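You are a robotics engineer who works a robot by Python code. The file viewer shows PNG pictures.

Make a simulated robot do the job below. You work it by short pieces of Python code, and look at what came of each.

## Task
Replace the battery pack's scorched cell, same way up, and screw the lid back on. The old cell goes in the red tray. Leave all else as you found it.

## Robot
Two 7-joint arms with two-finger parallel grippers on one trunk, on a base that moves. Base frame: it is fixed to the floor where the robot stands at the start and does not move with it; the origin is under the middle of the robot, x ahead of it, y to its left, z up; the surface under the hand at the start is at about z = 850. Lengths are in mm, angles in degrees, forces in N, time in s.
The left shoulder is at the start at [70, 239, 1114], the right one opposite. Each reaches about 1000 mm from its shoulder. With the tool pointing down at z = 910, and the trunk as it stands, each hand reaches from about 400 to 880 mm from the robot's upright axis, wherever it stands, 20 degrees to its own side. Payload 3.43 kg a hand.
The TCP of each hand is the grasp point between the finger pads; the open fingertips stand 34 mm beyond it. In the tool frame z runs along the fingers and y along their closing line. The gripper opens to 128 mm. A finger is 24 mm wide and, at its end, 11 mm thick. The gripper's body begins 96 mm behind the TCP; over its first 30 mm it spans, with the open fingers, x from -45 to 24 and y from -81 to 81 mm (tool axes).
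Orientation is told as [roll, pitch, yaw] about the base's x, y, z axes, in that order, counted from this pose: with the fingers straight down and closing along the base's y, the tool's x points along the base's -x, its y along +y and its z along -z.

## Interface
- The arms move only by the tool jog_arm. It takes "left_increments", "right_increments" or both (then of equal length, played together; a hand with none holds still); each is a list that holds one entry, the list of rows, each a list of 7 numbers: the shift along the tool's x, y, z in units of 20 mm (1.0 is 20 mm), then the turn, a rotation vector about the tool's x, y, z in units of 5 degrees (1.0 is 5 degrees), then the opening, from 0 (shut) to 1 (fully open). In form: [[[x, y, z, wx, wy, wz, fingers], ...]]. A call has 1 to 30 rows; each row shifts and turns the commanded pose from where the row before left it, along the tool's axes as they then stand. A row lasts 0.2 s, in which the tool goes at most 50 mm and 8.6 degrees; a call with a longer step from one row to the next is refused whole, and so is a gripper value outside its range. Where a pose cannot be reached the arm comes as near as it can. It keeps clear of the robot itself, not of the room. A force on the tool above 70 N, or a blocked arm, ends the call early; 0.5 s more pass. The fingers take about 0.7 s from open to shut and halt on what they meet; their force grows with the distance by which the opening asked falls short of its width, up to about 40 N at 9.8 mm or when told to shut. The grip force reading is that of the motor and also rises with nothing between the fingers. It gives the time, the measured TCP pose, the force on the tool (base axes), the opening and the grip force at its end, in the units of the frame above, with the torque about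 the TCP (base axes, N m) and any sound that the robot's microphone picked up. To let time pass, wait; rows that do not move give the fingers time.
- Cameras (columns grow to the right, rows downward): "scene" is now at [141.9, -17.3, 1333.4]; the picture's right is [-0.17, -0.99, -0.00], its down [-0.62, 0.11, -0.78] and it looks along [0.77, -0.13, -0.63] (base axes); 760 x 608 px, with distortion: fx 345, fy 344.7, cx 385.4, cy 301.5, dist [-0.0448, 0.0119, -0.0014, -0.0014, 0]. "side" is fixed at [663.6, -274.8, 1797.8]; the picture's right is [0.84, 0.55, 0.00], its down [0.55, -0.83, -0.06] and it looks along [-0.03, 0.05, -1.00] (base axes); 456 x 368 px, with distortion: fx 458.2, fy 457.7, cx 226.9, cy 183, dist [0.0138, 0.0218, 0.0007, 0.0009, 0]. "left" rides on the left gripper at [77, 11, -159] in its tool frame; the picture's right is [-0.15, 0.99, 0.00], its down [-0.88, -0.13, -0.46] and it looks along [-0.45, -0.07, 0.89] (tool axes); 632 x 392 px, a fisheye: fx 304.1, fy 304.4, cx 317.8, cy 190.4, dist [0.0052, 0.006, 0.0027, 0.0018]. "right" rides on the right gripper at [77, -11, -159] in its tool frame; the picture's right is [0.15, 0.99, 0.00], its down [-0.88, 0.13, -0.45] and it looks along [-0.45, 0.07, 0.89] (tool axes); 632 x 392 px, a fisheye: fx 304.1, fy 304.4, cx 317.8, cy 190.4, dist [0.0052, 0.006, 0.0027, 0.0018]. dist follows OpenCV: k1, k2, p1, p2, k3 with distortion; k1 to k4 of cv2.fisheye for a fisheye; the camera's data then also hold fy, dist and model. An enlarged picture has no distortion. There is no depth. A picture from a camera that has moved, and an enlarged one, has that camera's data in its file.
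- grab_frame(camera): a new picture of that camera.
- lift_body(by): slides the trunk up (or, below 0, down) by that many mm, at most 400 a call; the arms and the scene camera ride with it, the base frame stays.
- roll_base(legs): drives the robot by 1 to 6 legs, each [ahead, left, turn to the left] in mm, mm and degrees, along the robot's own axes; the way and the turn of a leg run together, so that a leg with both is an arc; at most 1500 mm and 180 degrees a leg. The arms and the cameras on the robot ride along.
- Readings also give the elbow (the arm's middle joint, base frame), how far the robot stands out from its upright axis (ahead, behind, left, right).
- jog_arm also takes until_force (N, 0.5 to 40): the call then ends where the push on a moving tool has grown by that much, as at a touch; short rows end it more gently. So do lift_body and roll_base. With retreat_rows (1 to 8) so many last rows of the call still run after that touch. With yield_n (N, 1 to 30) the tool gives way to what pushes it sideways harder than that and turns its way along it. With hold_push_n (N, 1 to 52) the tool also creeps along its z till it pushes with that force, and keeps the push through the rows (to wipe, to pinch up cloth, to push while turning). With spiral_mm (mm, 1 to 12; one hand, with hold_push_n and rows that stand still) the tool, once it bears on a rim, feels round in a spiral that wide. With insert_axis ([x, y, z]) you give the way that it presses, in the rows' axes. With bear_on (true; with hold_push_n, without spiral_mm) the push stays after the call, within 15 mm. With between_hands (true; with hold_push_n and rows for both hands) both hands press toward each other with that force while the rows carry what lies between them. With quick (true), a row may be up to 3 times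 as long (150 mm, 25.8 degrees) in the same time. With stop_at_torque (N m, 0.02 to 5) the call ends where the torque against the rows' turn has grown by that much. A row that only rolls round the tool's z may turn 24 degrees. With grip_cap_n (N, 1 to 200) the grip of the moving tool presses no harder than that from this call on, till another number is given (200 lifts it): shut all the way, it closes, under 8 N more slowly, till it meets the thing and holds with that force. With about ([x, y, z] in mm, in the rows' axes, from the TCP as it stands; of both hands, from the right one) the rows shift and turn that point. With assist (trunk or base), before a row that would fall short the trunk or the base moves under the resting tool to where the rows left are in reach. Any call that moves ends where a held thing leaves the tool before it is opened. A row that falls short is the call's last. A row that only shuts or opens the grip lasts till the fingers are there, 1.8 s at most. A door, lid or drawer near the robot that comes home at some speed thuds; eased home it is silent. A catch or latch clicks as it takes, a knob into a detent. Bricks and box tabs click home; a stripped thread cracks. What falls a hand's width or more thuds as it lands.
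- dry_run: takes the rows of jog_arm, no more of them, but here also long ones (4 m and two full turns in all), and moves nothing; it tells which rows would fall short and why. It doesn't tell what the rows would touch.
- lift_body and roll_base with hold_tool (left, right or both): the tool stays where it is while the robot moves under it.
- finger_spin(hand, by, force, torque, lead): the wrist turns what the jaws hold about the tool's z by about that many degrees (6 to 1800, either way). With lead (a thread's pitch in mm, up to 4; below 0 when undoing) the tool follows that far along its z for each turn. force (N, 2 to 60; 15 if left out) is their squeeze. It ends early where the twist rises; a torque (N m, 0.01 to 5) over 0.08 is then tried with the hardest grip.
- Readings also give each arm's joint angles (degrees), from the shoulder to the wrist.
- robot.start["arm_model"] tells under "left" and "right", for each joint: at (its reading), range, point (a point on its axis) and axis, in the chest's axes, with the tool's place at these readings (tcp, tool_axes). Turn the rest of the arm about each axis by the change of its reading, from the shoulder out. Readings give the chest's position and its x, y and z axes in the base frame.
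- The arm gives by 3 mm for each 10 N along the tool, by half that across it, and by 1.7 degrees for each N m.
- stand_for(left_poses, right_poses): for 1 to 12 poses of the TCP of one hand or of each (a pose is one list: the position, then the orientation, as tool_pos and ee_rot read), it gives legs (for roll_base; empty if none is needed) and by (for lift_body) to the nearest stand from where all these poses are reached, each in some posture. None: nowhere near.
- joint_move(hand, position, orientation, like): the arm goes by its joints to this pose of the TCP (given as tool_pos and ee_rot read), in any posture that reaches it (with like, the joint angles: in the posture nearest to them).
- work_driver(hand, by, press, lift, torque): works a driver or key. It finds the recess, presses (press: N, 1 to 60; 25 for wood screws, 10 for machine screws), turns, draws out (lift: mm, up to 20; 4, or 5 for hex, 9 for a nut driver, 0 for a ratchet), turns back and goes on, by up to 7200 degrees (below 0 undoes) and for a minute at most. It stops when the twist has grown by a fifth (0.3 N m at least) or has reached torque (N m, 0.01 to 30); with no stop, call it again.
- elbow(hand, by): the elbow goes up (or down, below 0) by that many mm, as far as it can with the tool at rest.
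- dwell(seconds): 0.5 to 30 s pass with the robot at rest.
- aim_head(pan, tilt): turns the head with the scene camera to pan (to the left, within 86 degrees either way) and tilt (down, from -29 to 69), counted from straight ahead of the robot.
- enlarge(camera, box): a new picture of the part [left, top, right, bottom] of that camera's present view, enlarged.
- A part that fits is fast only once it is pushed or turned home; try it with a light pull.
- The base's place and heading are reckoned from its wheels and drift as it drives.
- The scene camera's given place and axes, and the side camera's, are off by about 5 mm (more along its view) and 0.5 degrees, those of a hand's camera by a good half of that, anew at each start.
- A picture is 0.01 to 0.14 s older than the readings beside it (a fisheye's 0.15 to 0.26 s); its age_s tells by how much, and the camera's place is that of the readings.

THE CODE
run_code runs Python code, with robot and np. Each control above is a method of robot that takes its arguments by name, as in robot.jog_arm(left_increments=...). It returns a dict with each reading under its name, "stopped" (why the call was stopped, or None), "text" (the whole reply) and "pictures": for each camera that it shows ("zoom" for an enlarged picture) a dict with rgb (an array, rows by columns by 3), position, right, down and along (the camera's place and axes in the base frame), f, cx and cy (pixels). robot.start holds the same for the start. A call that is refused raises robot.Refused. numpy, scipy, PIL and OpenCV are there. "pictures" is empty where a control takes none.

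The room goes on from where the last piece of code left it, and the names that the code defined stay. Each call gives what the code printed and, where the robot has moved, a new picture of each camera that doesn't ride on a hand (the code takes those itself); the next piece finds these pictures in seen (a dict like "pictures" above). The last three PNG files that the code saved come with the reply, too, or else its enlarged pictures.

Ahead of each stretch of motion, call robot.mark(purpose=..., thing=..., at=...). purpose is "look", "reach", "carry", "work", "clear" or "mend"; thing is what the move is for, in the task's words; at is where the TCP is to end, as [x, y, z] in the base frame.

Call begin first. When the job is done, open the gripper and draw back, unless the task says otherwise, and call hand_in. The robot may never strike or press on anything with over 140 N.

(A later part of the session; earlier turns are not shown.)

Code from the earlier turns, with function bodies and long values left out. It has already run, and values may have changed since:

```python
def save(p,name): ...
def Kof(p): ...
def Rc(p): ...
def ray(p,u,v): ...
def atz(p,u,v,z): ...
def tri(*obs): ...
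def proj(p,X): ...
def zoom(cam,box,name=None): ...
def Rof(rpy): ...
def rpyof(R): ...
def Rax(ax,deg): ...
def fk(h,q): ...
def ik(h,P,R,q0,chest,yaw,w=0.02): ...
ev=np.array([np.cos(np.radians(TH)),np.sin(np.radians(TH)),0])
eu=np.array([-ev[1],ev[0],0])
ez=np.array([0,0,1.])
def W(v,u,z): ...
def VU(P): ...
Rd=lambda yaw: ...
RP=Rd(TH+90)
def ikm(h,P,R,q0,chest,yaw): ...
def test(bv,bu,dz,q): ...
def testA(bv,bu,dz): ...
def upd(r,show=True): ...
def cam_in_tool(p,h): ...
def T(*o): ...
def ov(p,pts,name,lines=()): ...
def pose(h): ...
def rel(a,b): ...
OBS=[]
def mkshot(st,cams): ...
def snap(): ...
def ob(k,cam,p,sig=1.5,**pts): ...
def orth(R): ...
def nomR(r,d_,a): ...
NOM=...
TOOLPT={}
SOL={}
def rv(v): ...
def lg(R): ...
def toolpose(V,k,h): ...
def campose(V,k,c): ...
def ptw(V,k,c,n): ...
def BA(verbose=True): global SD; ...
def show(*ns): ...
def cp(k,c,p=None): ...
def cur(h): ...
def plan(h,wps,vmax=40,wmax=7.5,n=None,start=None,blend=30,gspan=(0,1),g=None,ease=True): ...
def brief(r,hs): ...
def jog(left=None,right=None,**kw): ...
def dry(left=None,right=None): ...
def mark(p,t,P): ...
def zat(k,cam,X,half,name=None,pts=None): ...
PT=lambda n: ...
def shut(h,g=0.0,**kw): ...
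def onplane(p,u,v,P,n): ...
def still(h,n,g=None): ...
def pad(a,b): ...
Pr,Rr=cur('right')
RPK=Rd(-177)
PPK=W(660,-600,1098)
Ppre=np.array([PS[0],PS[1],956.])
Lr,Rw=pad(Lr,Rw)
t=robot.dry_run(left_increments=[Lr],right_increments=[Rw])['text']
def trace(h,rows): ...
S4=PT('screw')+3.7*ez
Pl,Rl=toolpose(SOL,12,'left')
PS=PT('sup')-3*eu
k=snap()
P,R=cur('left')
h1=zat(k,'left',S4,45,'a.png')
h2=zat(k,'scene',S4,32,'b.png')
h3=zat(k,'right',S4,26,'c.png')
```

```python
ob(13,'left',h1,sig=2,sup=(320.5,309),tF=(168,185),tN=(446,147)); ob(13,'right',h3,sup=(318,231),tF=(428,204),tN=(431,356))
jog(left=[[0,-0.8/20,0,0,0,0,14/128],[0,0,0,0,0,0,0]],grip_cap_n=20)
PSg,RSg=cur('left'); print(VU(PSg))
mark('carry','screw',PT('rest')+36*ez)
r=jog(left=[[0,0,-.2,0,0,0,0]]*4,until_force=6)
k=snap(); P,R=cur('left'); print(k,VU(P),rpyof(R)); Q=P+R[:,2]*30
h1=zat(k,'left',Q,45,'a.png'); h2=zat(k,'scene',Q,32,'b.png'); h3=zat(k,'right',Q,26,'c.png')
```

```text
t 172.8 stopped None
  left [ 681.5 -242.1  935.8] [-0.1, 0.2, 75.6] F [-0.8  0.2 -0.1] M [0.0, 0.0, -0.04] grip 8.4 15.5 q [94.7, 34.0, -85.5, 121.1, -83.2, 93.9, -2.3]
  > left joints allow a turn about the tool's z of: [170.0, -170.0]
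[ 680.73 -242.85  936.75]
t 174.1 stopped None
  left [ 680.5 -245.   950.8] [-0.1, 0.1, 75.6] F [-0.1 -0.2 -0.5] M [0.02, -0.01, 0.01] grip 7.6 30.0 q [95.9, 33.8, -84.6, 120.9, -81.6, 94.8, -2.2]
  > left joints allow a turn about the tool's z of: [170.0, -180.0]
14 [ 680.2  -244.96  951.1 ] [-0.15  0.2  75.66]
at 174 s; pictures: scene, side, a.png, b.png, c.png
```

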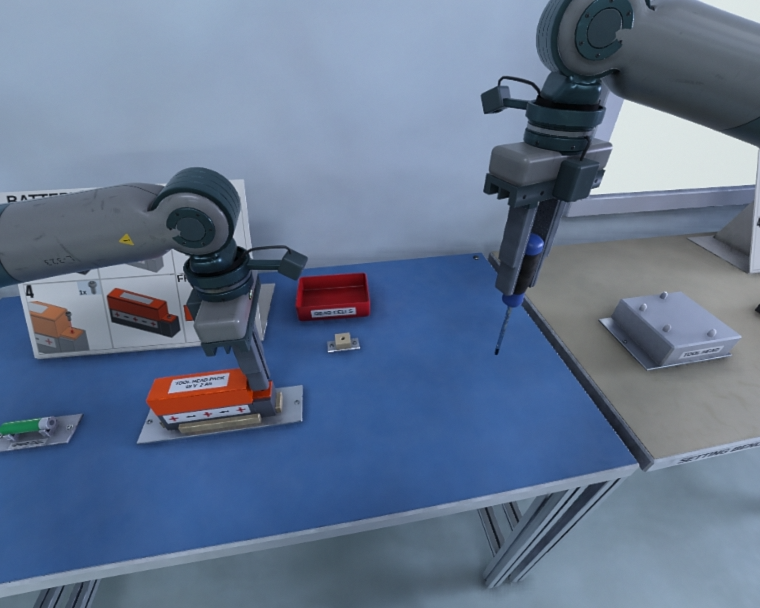

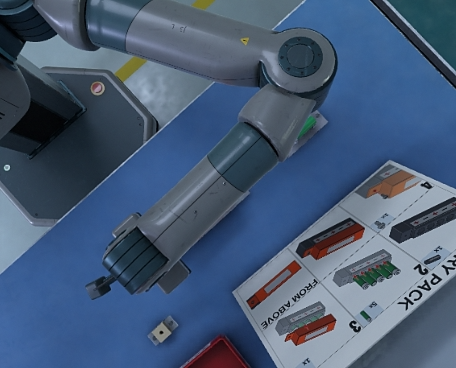

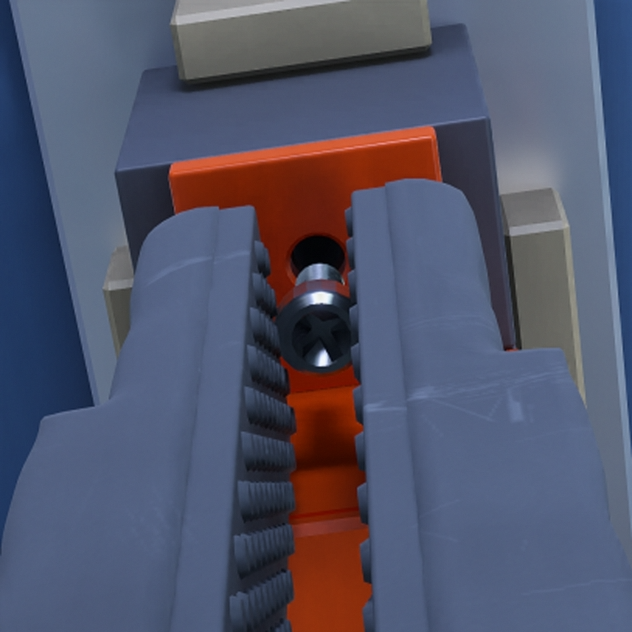

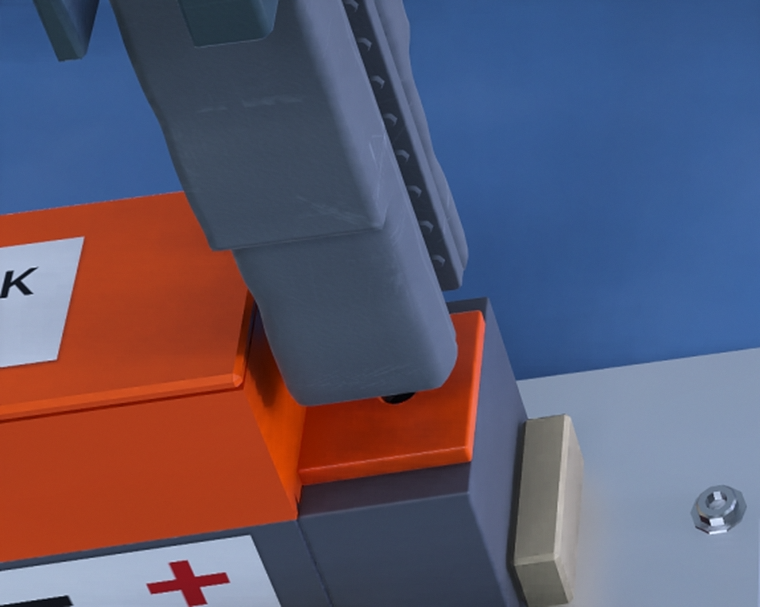

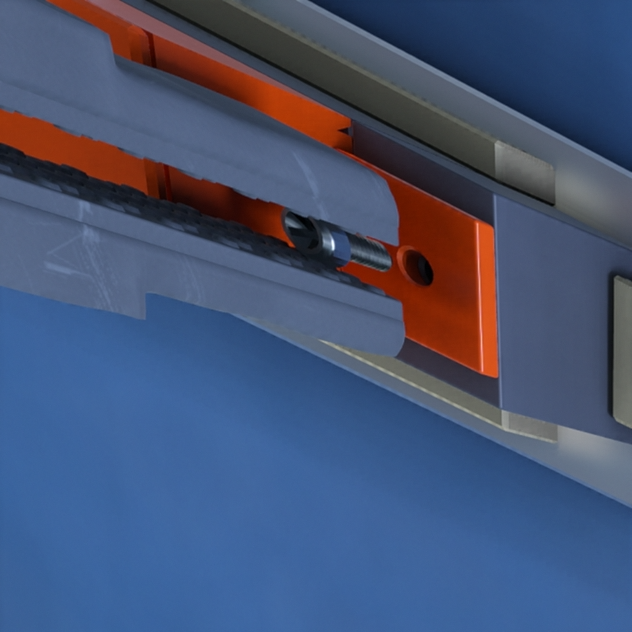

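```python
TOOLPT['Ltop']='left'
ob(14,'left',h1,sig=2,hole=(318,260),Ltop=(320,337),tF=(172,176),tN=(435,141))
ob(14,'right',h3,hole=(415,266),Ltop=(301,232),tF=(479,224),tN=(482,372))
ob(14,'scene',h2,bR=(717.5,501),tN=(471,448),tF=(480,312),lNR=(237,383))
BA(); show('hole','Ltop','sup','rest')
Pl,Rl=toolpose(SOL,14,'left')
c=cp(14,'right',h3)
for px in [(301,232),(338,246),(381,259)]:
    o,d=ray(c,*px); A=Pl+Rl@PT('Ltop'); print(px,Rl.T@(onplane(c,*px,A,Rl[:,0])-Pl))
Lend=PT('Ltop')+[0,0,14.3]
Pt=PT('rest')+7*ez-RP@Lend; print(VU(Pt))
rows=plan('left',[(Pl+8*ez-25*eu+8*ev,RP),(Pt+25*ez,RP),(Pt,RP)],start=(Pl,Rl),vmax=30,blend=20)
jog(left=rows)
k=snap(); P,R=cur('left'); print(k,VU(P),rpyof(R)); Q=PT('rest')+10*ez
h1=zat(k,'left',Q,45,'a.png'); h2=zat(k,'scene',Q,32,'b.png'); h3=zat(k,'right',Q,26,'c.png')
```

```text
cost 250.0 n obs 177 bad [([('m', 'right')], np.float64(3.3))]
hole [ 680.2 -244.   901.5] [0.4 0.7 1.7]
Ltop [-0.4  0.  27.8] [0.7 0.2 1.7]
sup [ 680.4 -243.4  909.2] [0.3 0.6 1.2]
rest [ 799.9 -370.7  870.3] [0.3 0.3 0.6]
(301, 232) [-0.37  0.24 27.88]
(338, 246) [-0.37  0.46 34.42]
(381, 259) [-0.37  0.15 42.46]
[ 799.94 -371.03  919.38]
t 176.6 stopped None
  left [ 801.4 -369.   920.5] [0.0, -0.1, 75.7] F [-0.1 -0.5  0.3] M [0.0, 0.03, -0.01] grip 7.6 29.9 q [93.6, 13.7, -88.1, 88.9, -86.8, 92.9, -14.4]
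  > left joints allow a turn about the tool's z of: [150.0, -190.0]
15 [ 801.49 -369.69  921.49] [-0.11 -0.19 75.66]
Traceback (most recent call last):
  File "code42", line 16, in <module>
    h1=zat(k,'left',Q,45,'a.png'); h2=zat(k,'scene',Q,32,'b.png'); h3=zat(k,'right',Q,26,'c.png')
                                                                      ~~~^^^^^^^^^^^^^^^^^^^^^^^^
  File "code22", line 4, in zat
    p=zoom(cam,[max(0,u-half),max(0,v-half),min(Ww,u+half),min(Hh,v+half)])
  File "code4", line 28, in zoom
    p=robot.enlarge(camera=cam,box=[int(x) for x in box])['pictures']['zoom']
      ~~~~~~~~~~~~~^^^^^^^^^^^^^^^^^^^^^^^^^^^^^^^^^^^^^^
Refused: -38 is not a number from 0 to 392
at 177 s; pictures: scene, side, a.png, b.png
```

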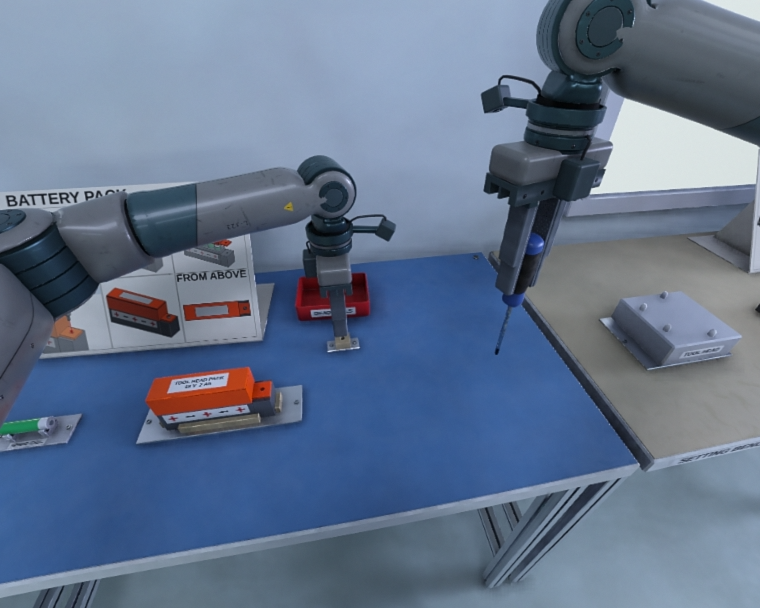

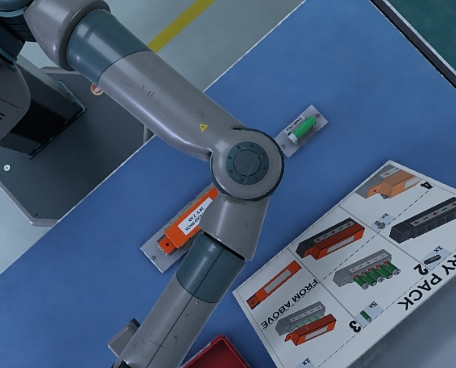

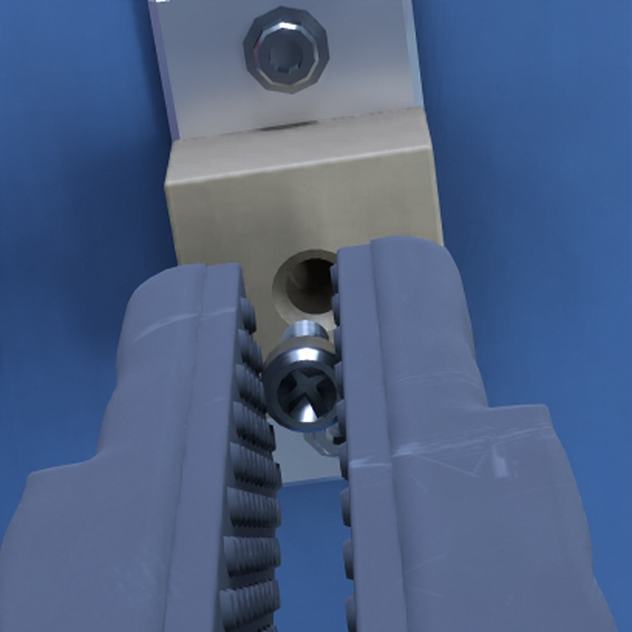

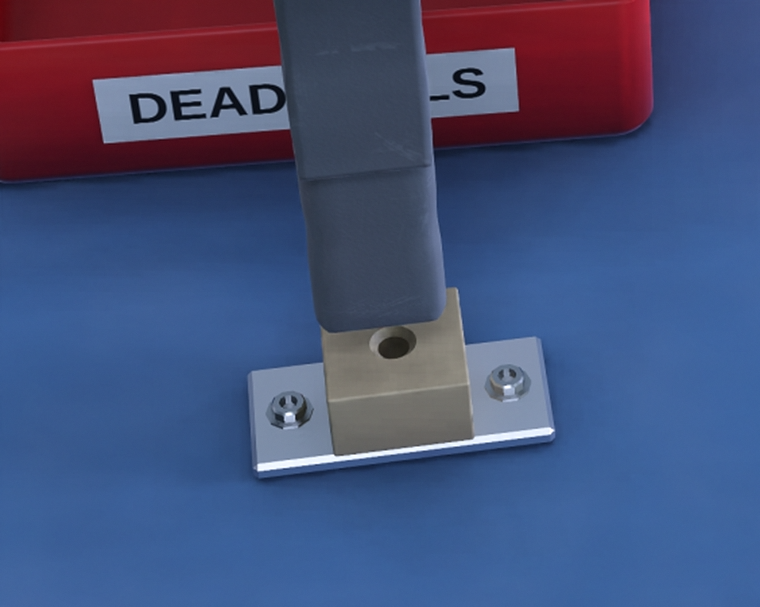

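```python
ob(15,'left',h1,sig=2,rest=(314,289.5),Ltop=(305.5,396)); ob(15,'scene',h2,rest=(393,343))
BA(); show('Ltop','rest'); Pl,Rl=toolpose(SOL,15,'left'); Lend=PT('Ltop')+[0,0,14.3]
print('end-rest',VU(Pl+Rl@Lend-PT('rest')))
Pt=PT('rest')+1.5*ez-RP@Lend
jog(left=plan('left',[(Pt,RP)],start=(Pl,Rl),n=2,ease=False))
k=snap(); P,R=cur('left'); print(k,VU(P),VU(Pt),rpyof(R)); Q=PT('rest')+5*ez
h1=zat(k,'left',Q,45,'a.png'); h2=zat(k,'scene',Q,32,'b.png')
```

```text
cost 265.7 n obs 180 bad [([('m', 'right')], np.float64(3.3))]
Ltop [-0.5 -0.  27.8] [0.7 0.2 1.6]
rest [ 800.1 -370.7  870.1] [0.3 0.2 0.6]
end-rest [1.27 2.06 9.24]
t 177.3 stopped None
  left [ 800.4 -370.9  912.8] [0.0, 0.0, 75.7] F [-0.   0.1  0.1] M [0.02, 0.01, -0.02] grip 7.6 30.5 q [93.1, 13.6, -88.4, 89.1, -87.4, 92.4, -14.1]
  > left joints allow a turn about the tool's z of: [150.0, -190.0]
16 [ 799.94 -371.76  913.4 ] [ 800.03 -371.24  913.77] [-0.08 -0.1  75.7 ]
at 177 s; pictures: scene, side, a.png, b.png
```

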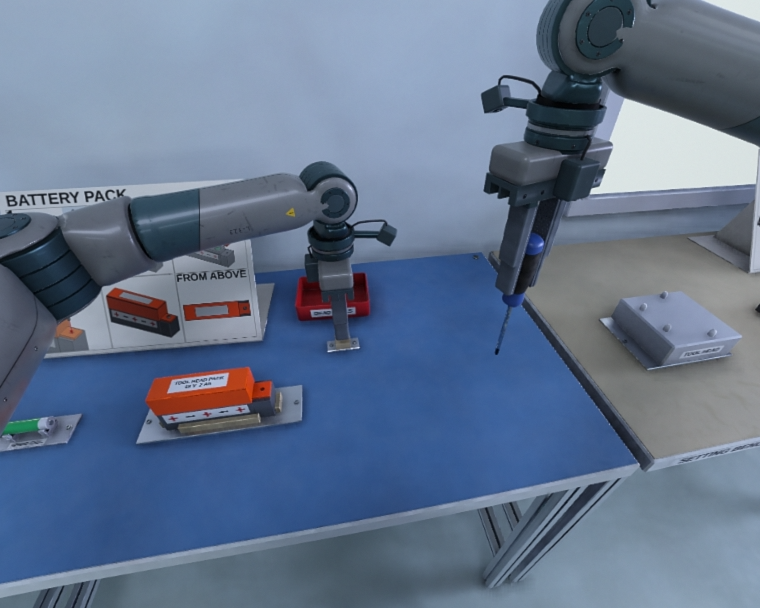

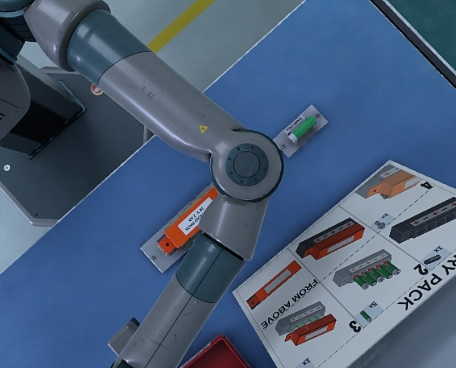

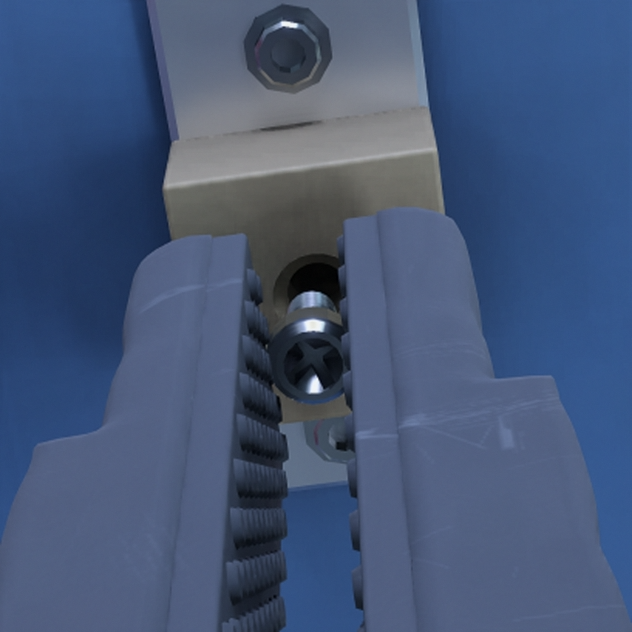

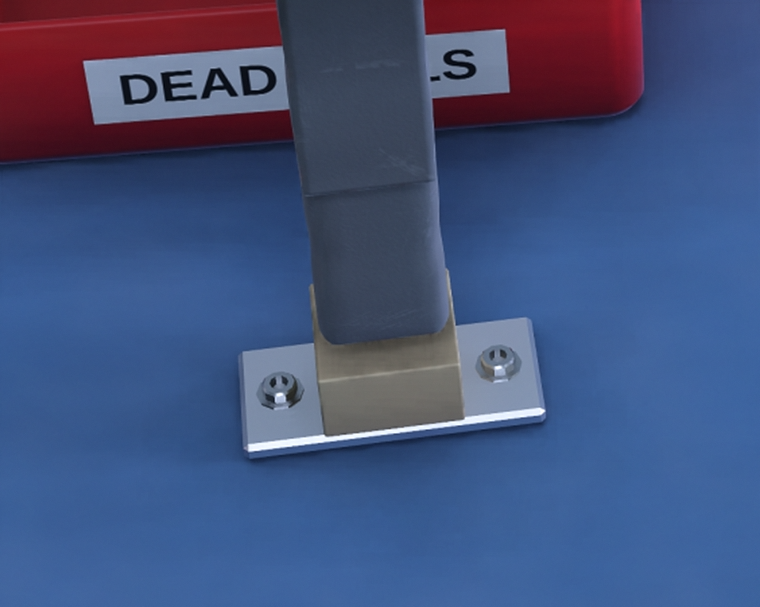

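```python
ob(16,'left',h1,sig=2,rest=(317,295),Ltop=(312.5,368))
BA(); Pl,Rl=toolpose(SOL,16,'left'); Lend=PT('Ltop')+[0,0,14.3]
e=Pl+Rl@Lend-PT('rest'); print('end-rest',VU(e))
dl=Rl.T@(-e); dl[2]=2.5
rest_dz=Pl[2]-(PT('rest')[2]+35.2)-2.5
r=jog(left=[[*(dl/20),0,0,0,0]]+[[0,0,rest_dz/40,0,0,0,0]]*2,until_force=5)
k=snap(); P,R=cur('left'); print(k,VU(P),rpyof(R)); Q=PT('rest')+5*ez
h1=zat(k,'left',Q,45,'a.png'); h2=zat(k,'scene',Q,32,'b.png')
```

```text
cost 286.3 n obs 182 bad [([('m', 'right')], np.float64(3.4)), ([('t', 10, 'right'), ('b', 'right')], np.float64(3.2))]
end-rest [0.57 1.07 1.6 ]
t 178.3 stopped None
  left [ 800.3 -372.   905.6] [-0.1, 0.0, 75.7] F [-0.4  0.3  3.7] M [-0.01, 0.0, 0.01] grip 7.6 29.9 q [92.5, 13.5, -88.7, 89.3, -88.0, 91.8, -13.9]
  > left joints allow a turn about the tool's z of: [150.0, -190.0]
17 [ 799.26 -372.53  906.08] [-0.15 -0.12 75.68]
at 178 s; pictures: scene, side, a.png, b.png
```

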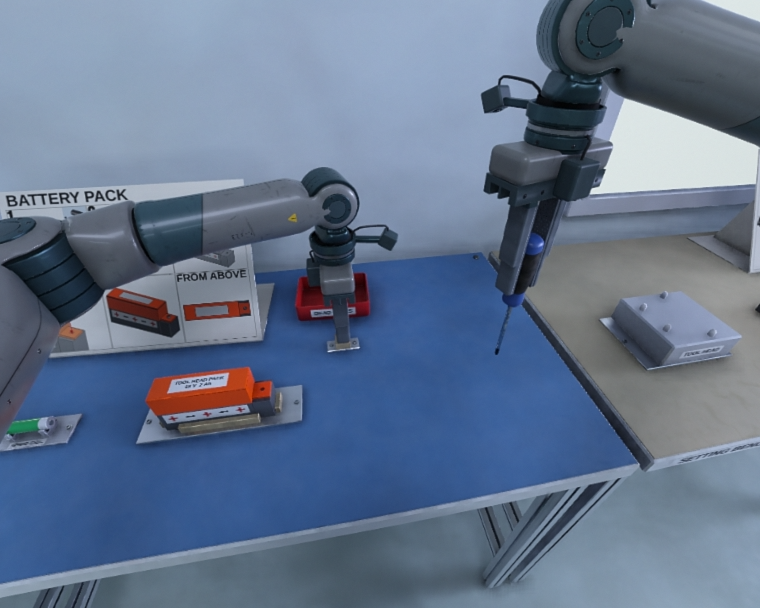

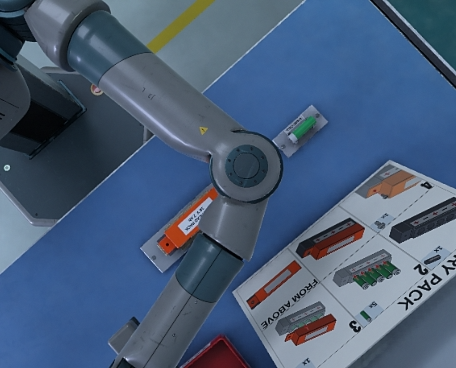

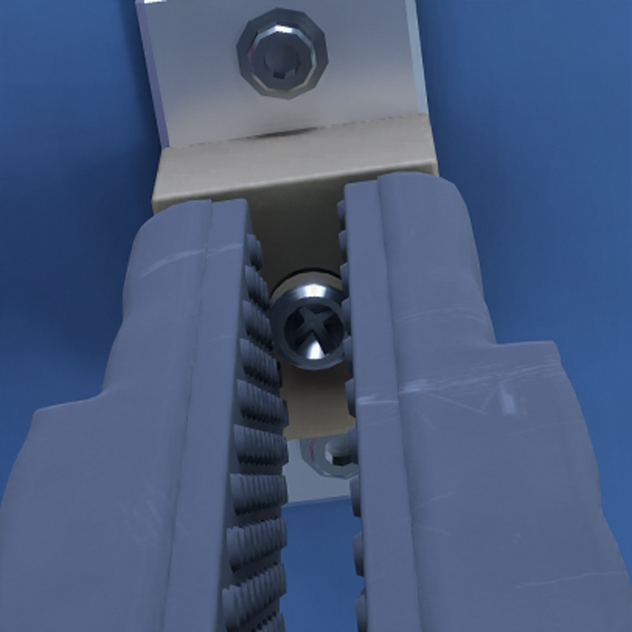

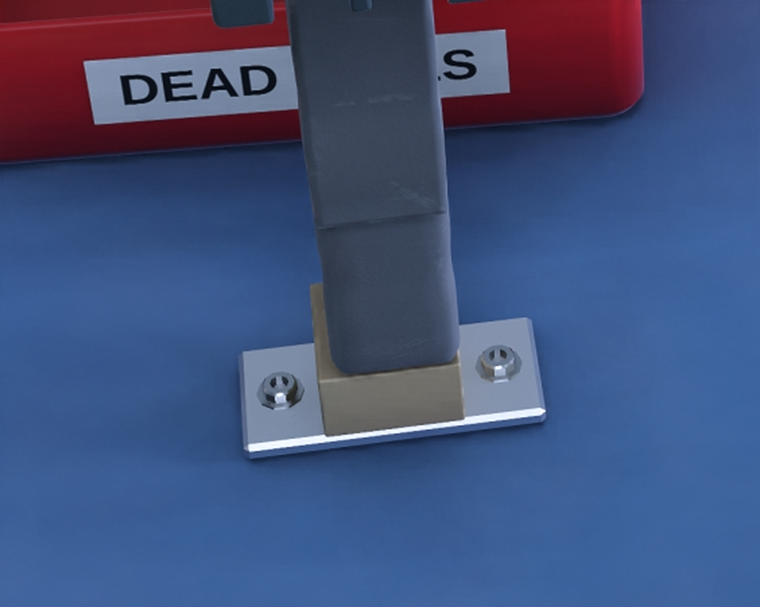

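```python
PRst,_=cur('left')
mark('clear','screw',PRst+30*ez)
shut('left',22/128)
LIDC=(PT('lNR')+PT('lFR')+PT('lNL')+PT('lFL'))/4; print(VU(LIDC))
ax=(PT('lNL')+PT('lFL')-PT('lNR')-PT('lFR'))/2; ax2=PT('bL')-PT('bR'); print(np.degrees(np.arctan2(ax[1],ax[0])),np.degrees(np.arctan2(ax2[1],ax2[0])))
RK=Rd(76.0)
Pg=np.array([LIDC[0],LIDC[1],941.])
mark('reach','lid',Pg)
jog(left=plan('left',[(PRst+45*ez,RP),(Pg+75*ez-50*eu+30*ev,RK),(Pg+42*ez,RK)],g=62/128,gspan=(.2,.8),blend=22))
k=snap(); P,R=cur('left'); print(k,VU(P),rpyof(R))
h1=zoom('left',[220,0,420,270],'a.png'); h2=zat(k,'scene',PT('rest'),32,'b.png')
```

```text
t 178.9 stopped None
  left [ 799.1 -372.4  904.3] [0.0, 0.0, 75.7] F [-0.4 -0.   1.8] M [0.02, 0.03, -0.02] grip 21.9 0.3 q [92.4, 13.5, -88.8, 89.2, -88.0, 91.8, -14.0]
  > left_mean force: [-0.61, -0.14, 3.24]
  > right_mean force: [-0.31, 0.13, -0.76]
  > left joints allow a turn about the tool's z of: [150.0, -190.0]
[ 679.56 -160.48  931.75]
76.08627935542123 75.60120513841065
t 181.4 stopped None
  left [ 678.3 -159.4  980.2] [0.3, 0.4, 76.1] F [-0.1 -0.2 -0.2] M [-0.04, -0.01, 0.01] grip 62.2 0.1 q [98.0, 45.3, -81.9, 122.5, -77.6, 98.1, -10.8]
  > left joints allow a turn about the tool's z of: [160.0, -190.0]
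18 [ 679.36 -160.39  980.97] [ 0.28  0.42 76.11]
at 181 s; pictures: scene, side, a.png, b.png
```

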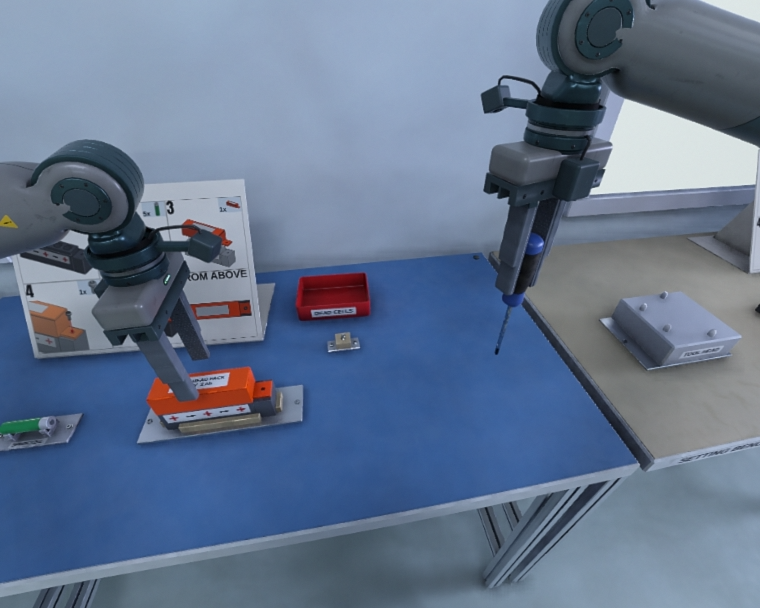

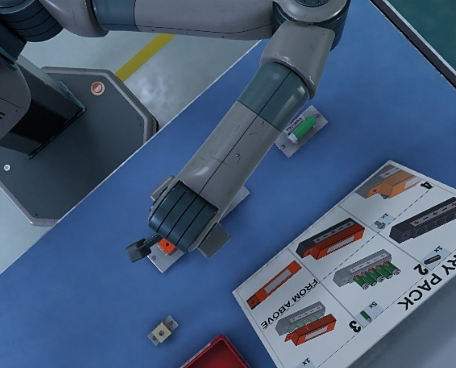

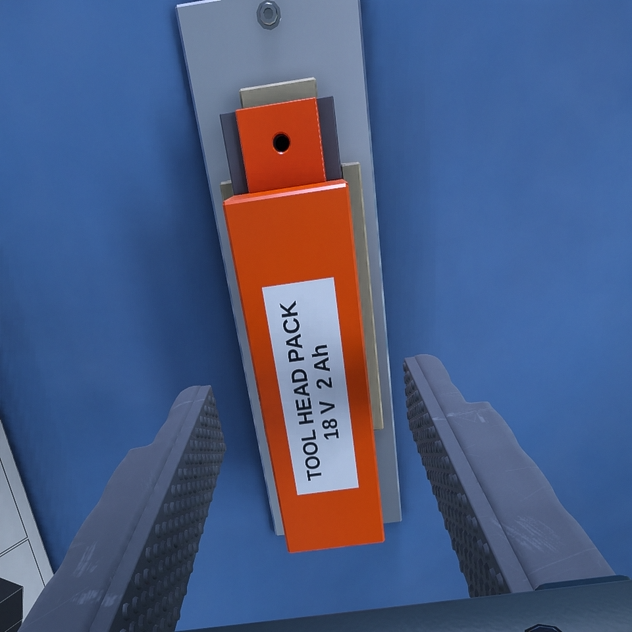

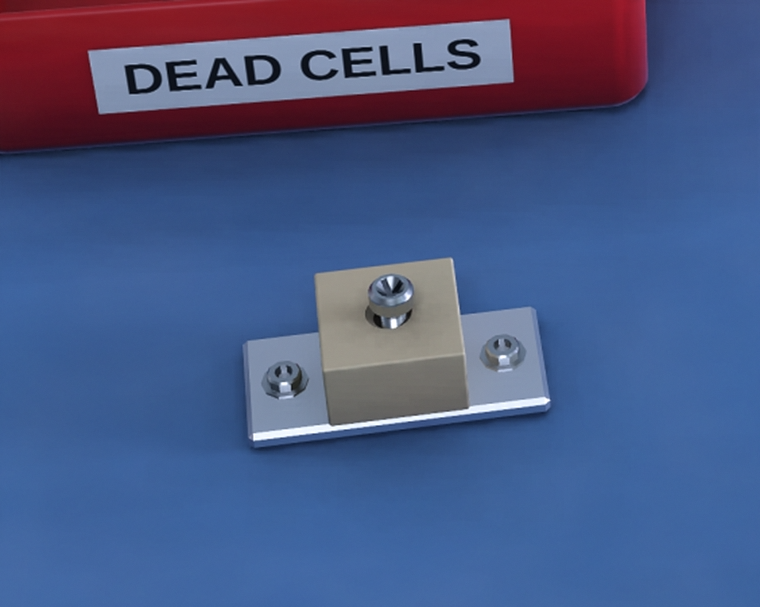

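```python
ob(18,'left',h1,sig=1.2,bR=(268,13),hole=(281.5,142),tF=(235,110),tN=(316,98),lFR=(224,203),lNR=(346,186),lFL=(288,552),lNL=(384,543))
ob(18,'scene',h2,srest=(391,286))
OBS[:]=[o for o in OBS if o[2]!='srest']; srest_ray=(18,h2,(391,286))
BA(); show('hole','lNR','lFR','lNL','lFL')
LIDC=(PT('lNR')+PT('lFR')+PT('lNL')+PT('lFL'))/4
ax=(PT('lNL')+PT('lFL')-PT('lNR')-PT('lFR'))/2; yawK=np.degrees(np.arctan2(ax[1],ax[0])); print(yawK)
RK=Rd(yawK); Pg=np.array([LIDC[0],LIDC[1],941.])
jog(left=plan('left',[(Pg,RK)],start=toolpose(SOL,18,'left'),n=4,g=52/128))
shut('left',grip_cap_n=25)
k=snap(); PLid,RLid=cur('left'); print(k,VU(PLid),VU(Pg),rpyof(RLid))
lid0=zoom('left',[230,0,400,270],'a.png'); lid0s=zoom('scene',[130,350,310,450],'b.png'); lid0t=zoom('left',[255,5,355,105],'c.png')
```

```text
cost 347.0 n obs 190 bad [([('t', 16, 'left'), ('b', 'left')], np.float64(3.2)), ([('t', 18, 'left')], np.float64(6.0))]
hole [ 680.1 -242.7  899.2] [0.3 0.4 1.1]
lNR [ 660.3 -227.4  930.8] [0.2 0.2 0.5]
lFR [ 699.5 -227.3  931.6] [0.2 0.2 0.5]
lNL [659.  -92.8 931.5] [0.4 0.4 0.8]
lFL [699.4 -93.3 931.6] [0.4 0.4 0.8]
75.99423344777766
t 182.7 stopped None
  left [ 678.1 -159.6  941.9] [-0.1, -0.1, 76.2] F [ 0.7  0.4 -0.2] M [0.03, 0.01, -0.01] grip 51.7 0.0 q [94.2, 45.8, -83.7, 124.3, -82.6, 96.0, -10.2]
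  > left joints allow a turn about the tool's z of: [160.0, -180.0]
t 183.6 stopped None
  left [ 678.2 -159.   941. ] [-0.4, -0.1, 76.1] F [2.2 0.2 0.3] M [-0.01, -0.04, -0.03] grip 39.5 23.1 q [94.2, 45.8, -83.7, 124.4, -82.8, 96.0, -10.2]
  > left_mean force: [1.07, -0.37, 0.04]
  > right_mean force: [-0.02, -0.11, -0.87]
  > left joints allow a turn about the tool's z of: [160.0, -180.0]
19 [ 678.08 -158.97  940.95] [ 679.53 -160.22  941.  ] [-0.3  -0.03 76.16]
at 184 s; pictures: scene, side, a.png, b.png, c.png
```

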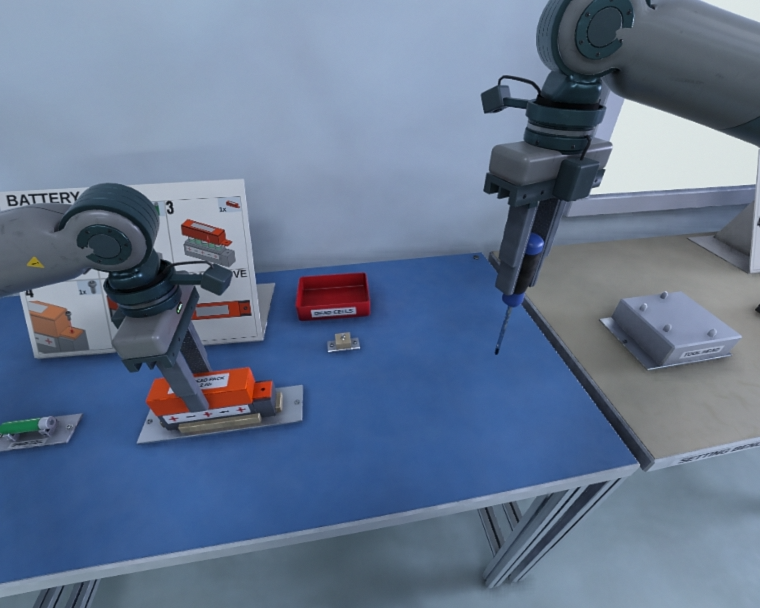

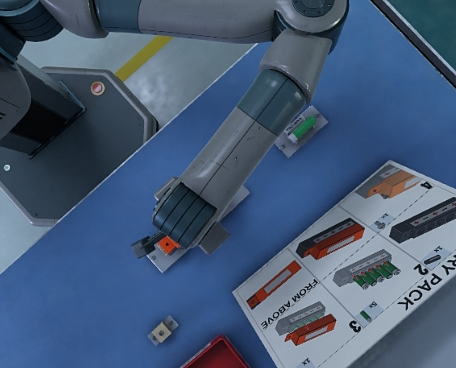

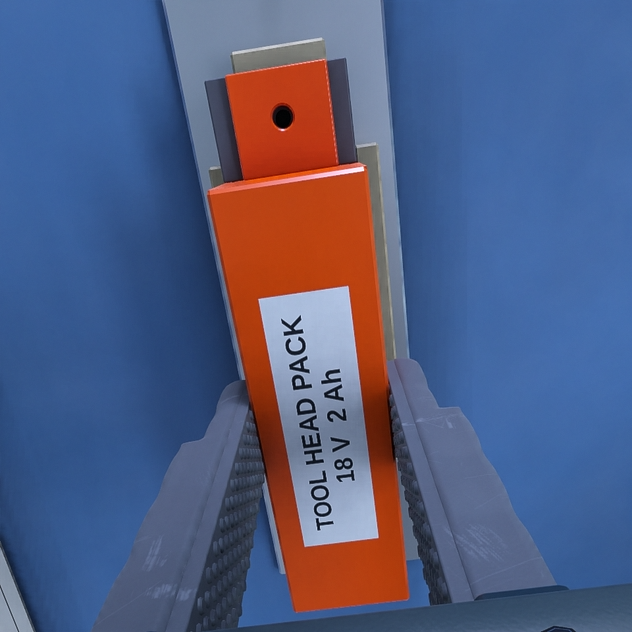

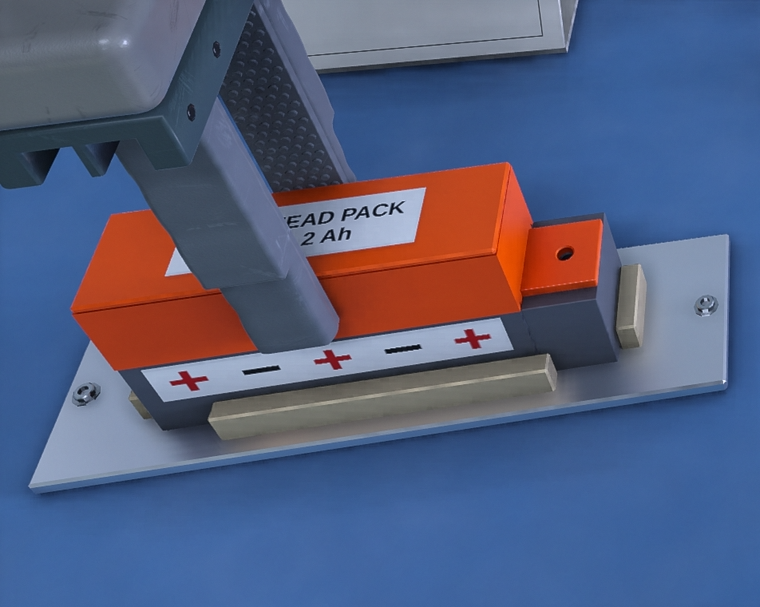

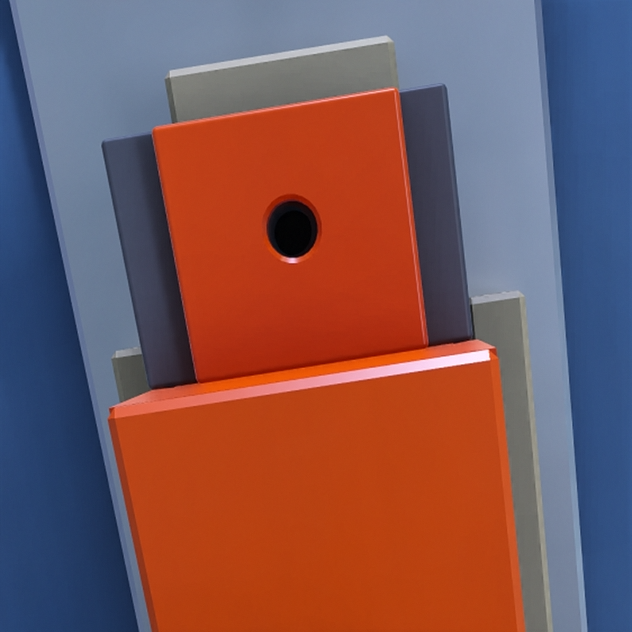

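```python
print(SOL[('t',18,'left')])
ob(19,'left',lid0t,hole=(291,228),tF=(153,128),tN=(397,90),cF=(103,141),cN=(444,85))
ob(19,'scene',lid0s,hole=(565,253.5),bR=(706,302),bL=(85,391),cF=(605,212),cN=(598,298),pNR=(727,381),pFR=(729,235),pNL=(30,485))
PLD=W(595,-200,941-(896.5-851.5))
mark('carry','lid',PLD)
r=jog(left=[[0,-.4/20,-.2,0,0,0,0],[0,0,-.3,0,0,0,0],[0,0,-.5,0,0,0,0],[0,0,-.6,0,0,0,0],[0,0,-.7,0,0,0,0]],until_force=12)
k=snap(); P,R=cur('left'); print(k,VU(P),rpyof(R))
lid1=zoom('left',[230,0,400,270],'a.png'); lid1s=zoom('scene',[110,320,310,450],'b.png'); lid1t=zoom('left',[255,5,355,105]); lid1r=zat(k,'right',W(680,-180,920),50,'c.png')
```

```text
[ 1.1  -3.19  1.03 -0.1  -0.02  0.06]
t 186.1 stopped None
  left [ 678.7 -157.9  986.3] [-0.1, -0.1, 76.1] F [ 1.3 -0.4 -0.4] M [-0.05, -0.01, -0.02] grip 39.5 23.0 q [98.8, 45.3, -82.0, 122.5, -77.3, 98.6, -10.7]
  > left joints allow a turn about the tool's z of: [160.0, -190.0]
20 [ 678.9  -157.96  986.44] [-0.09 -0.12 76.1 ]
at 186 s; pictures: scene, side, a.png, b.png, c.png
```

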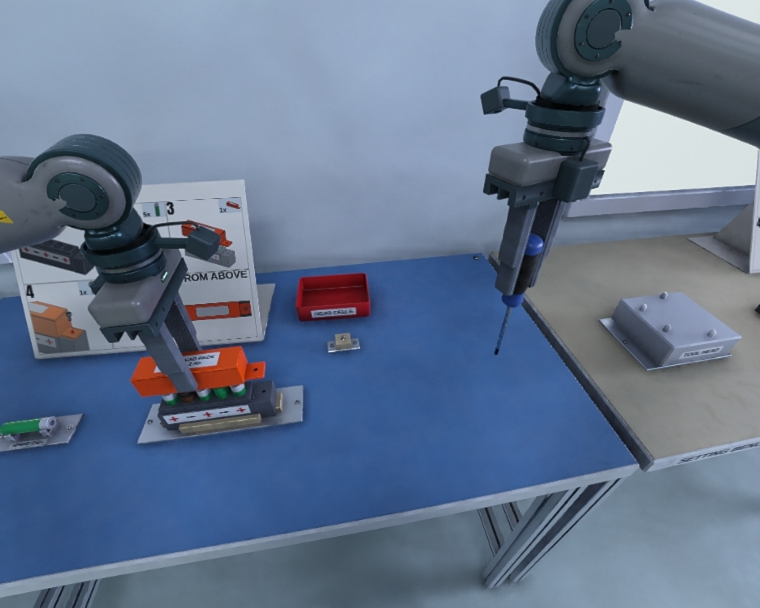

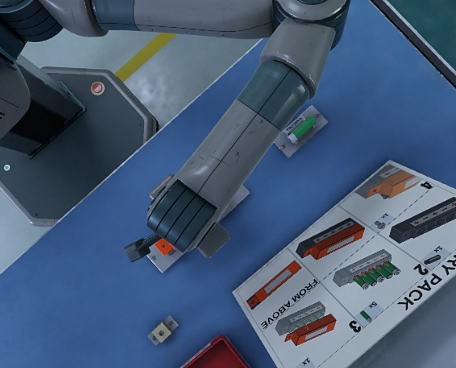

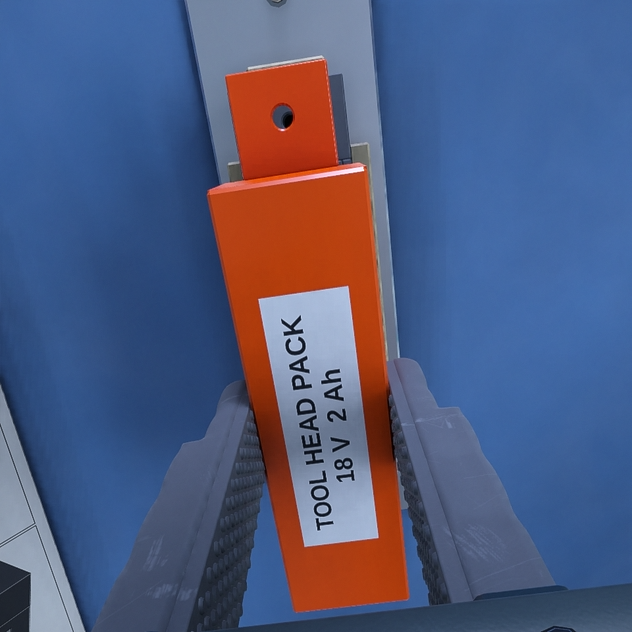

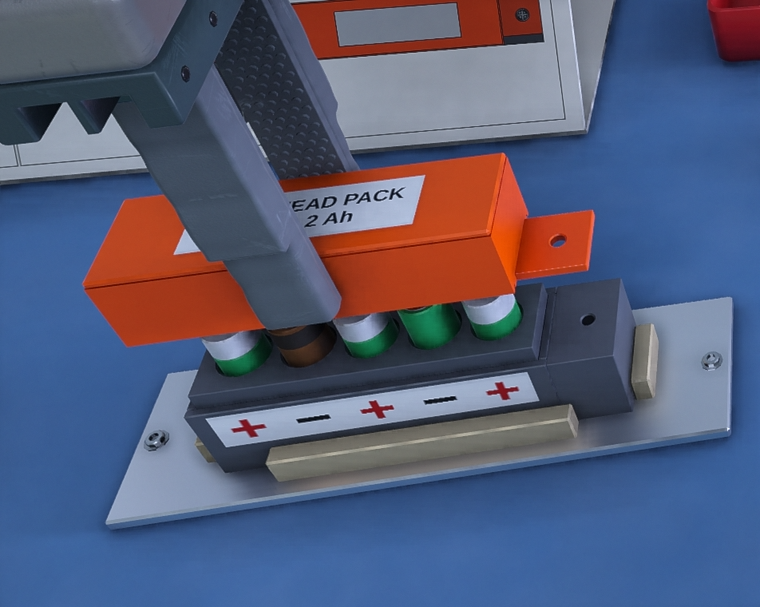

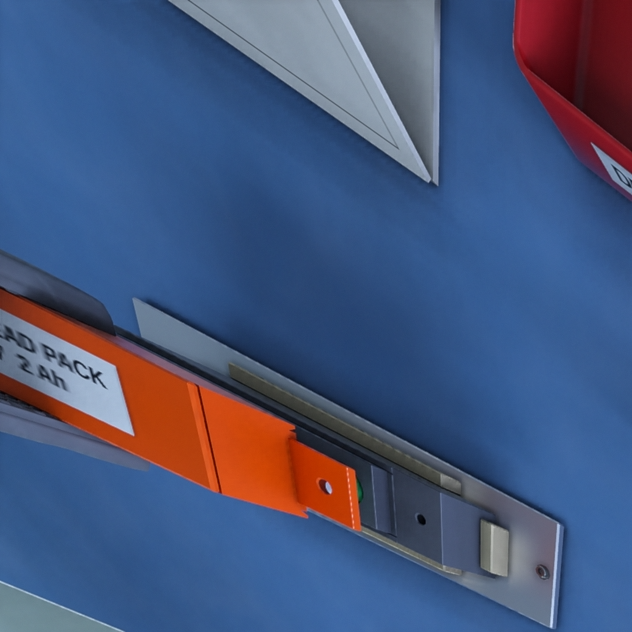

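```python
ob(20,'scene',lid1s,thr=(588,319.5),bR=(712,357),bL=(155,437),cF=(622,279),pNR=(731,428),pFR=(732,297),pNL=(107,522))
ob(20,'right',lid1r,thr=(421.5,519.5),bR=(541,570),pNR=(553,627),pFR=(560,522),pFL=(133,298))
P,R=cur('left')
rows=plan('left',[(W(600,-195,986),RLid),(PLD+8*ez,RLid)],vmax=30,blend=22)
t=robot.dry_run(left_increments=[rows])['text']; print(t)
if 'every row' in t:
    jog(left=rows)
    r=jog(left=[[0,0,.15,0,0,0,0]]*2+[[0,0,.08,0,0,0,0]]*6,until_force=2.5)
k=snap(); P,R=cur('left'); print(k,VU(P),rpyof(R))
m1=zoom('left',[60,0,400,270],'a.png'); m2=zoom('scene',[140,355,300,450],'b.png'); m3=zat(k,'left',W(680,-140,922),55,'c.png')
```

```text
every row is in reach
t 188.1 stopped None
  left [ 593.4 -200.1  905.6] [-0.1, 0.0, 76.1] F [ 0.   0.2 -0.6] M [0.01, 0.03, 0.02] grip 39.5 22.4 q [92.1, 41.3, -86.4, 138.5, -85.5, 92.3, 8.1]
  > left joints allow a turn about the tool's z of: [180.0, -160.0]
t 190.1 stopped stopped in row 7 (left hand): the force on the tool changed by as much as was asked; the commanded pose now lies on the row's line, as far along as the tool got
  left [ 595.  -199.1  894.7] [-0.1, 0.0, 76.1] F [-0.5  0.4  0.3] M [-0.02, -0.02, 0.02] grip 39.5 23.0 q [90.8, 41.4, -87.0, 138.5, -87.2, 92.0, 7.9]
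  > left joints allow a turn about the tool's z of: [180.0, -160.0]
  > stopped in row 7 (left hand): the force on the tool changed by as much as was asked; the commanded pose now lies on the row's line, as far along as the tool got
21 [ 595.06 -199.45  895.09] [-0.03 -0.13 76.18]
at 190 s; pictures: scene, side, a.png, b.png, c.png
```

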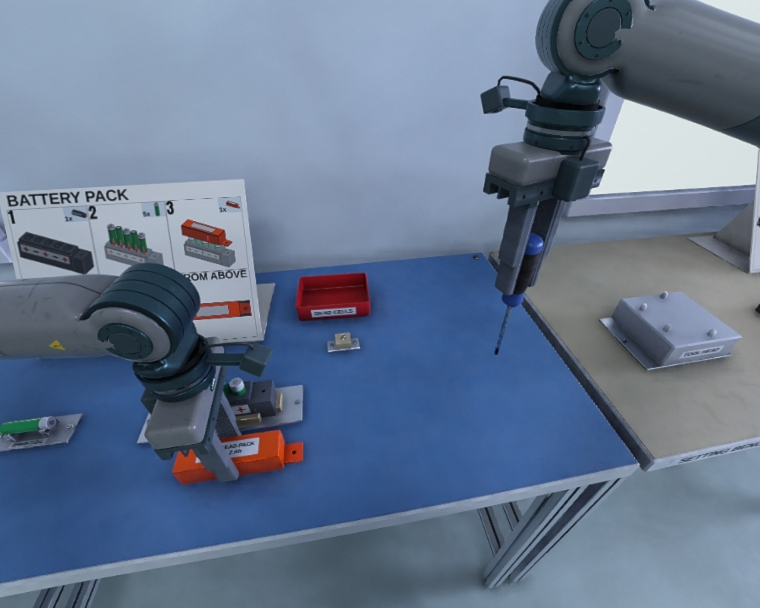

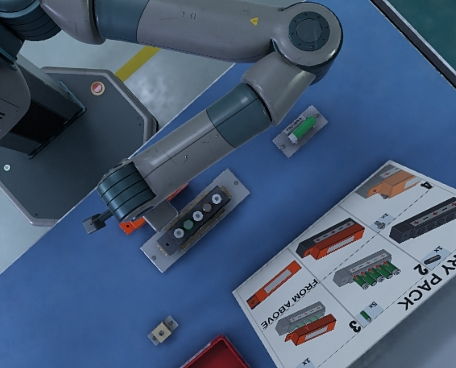

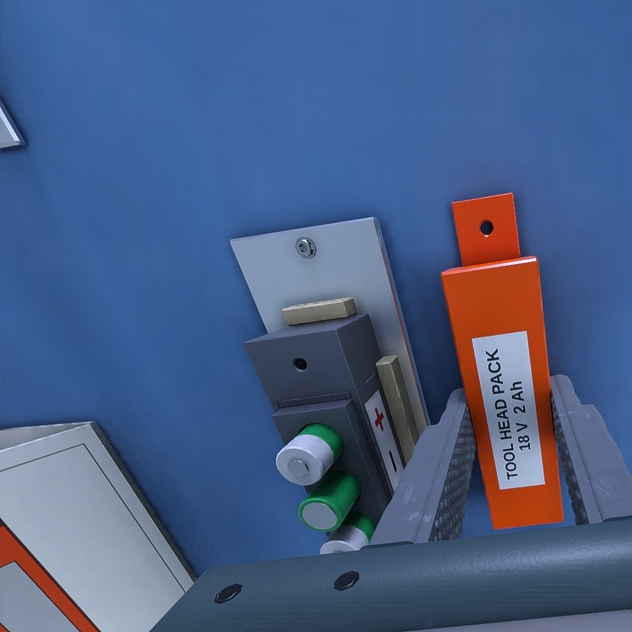

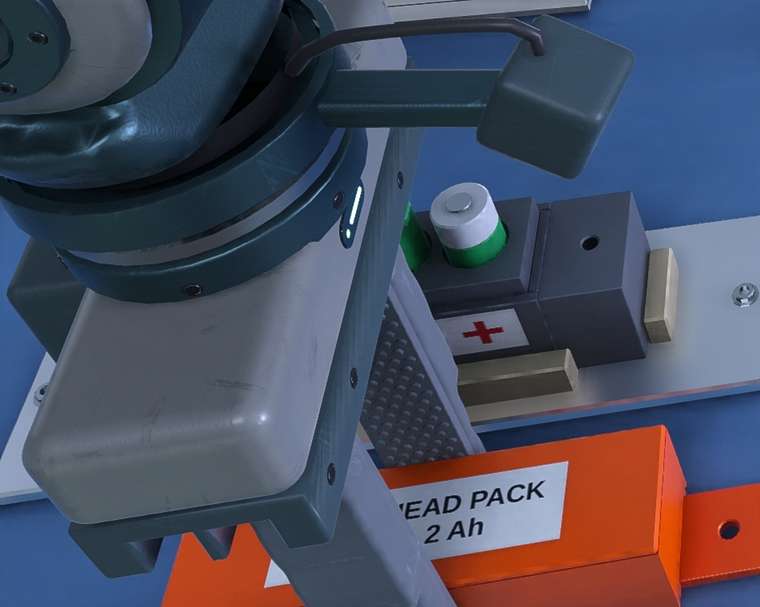

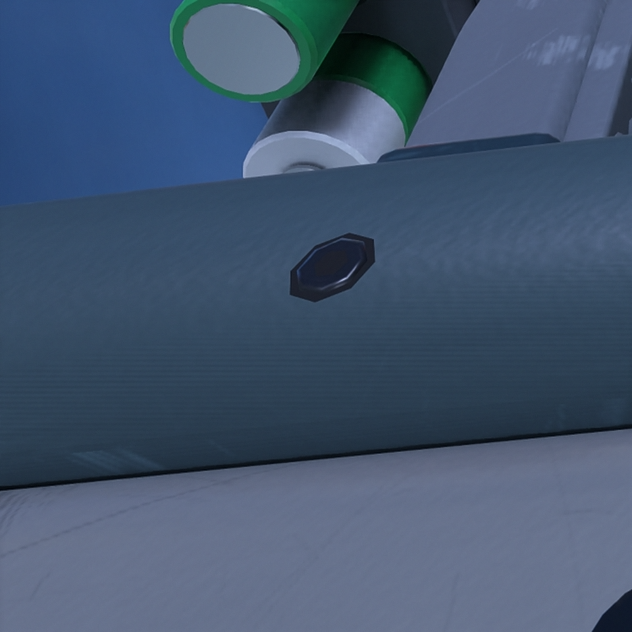

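```python
PLDg,RLDg=cur('left')
m4=zoom('side',[138,165,255,275],'a.png'); m5=zoom('side',[180,185,232,235],'b.png'); m6=zat(21,'right',W(680,-170,910),42,'c.png')
```

```text
at 190 s; pictures: a.png, b.png, c.png
```

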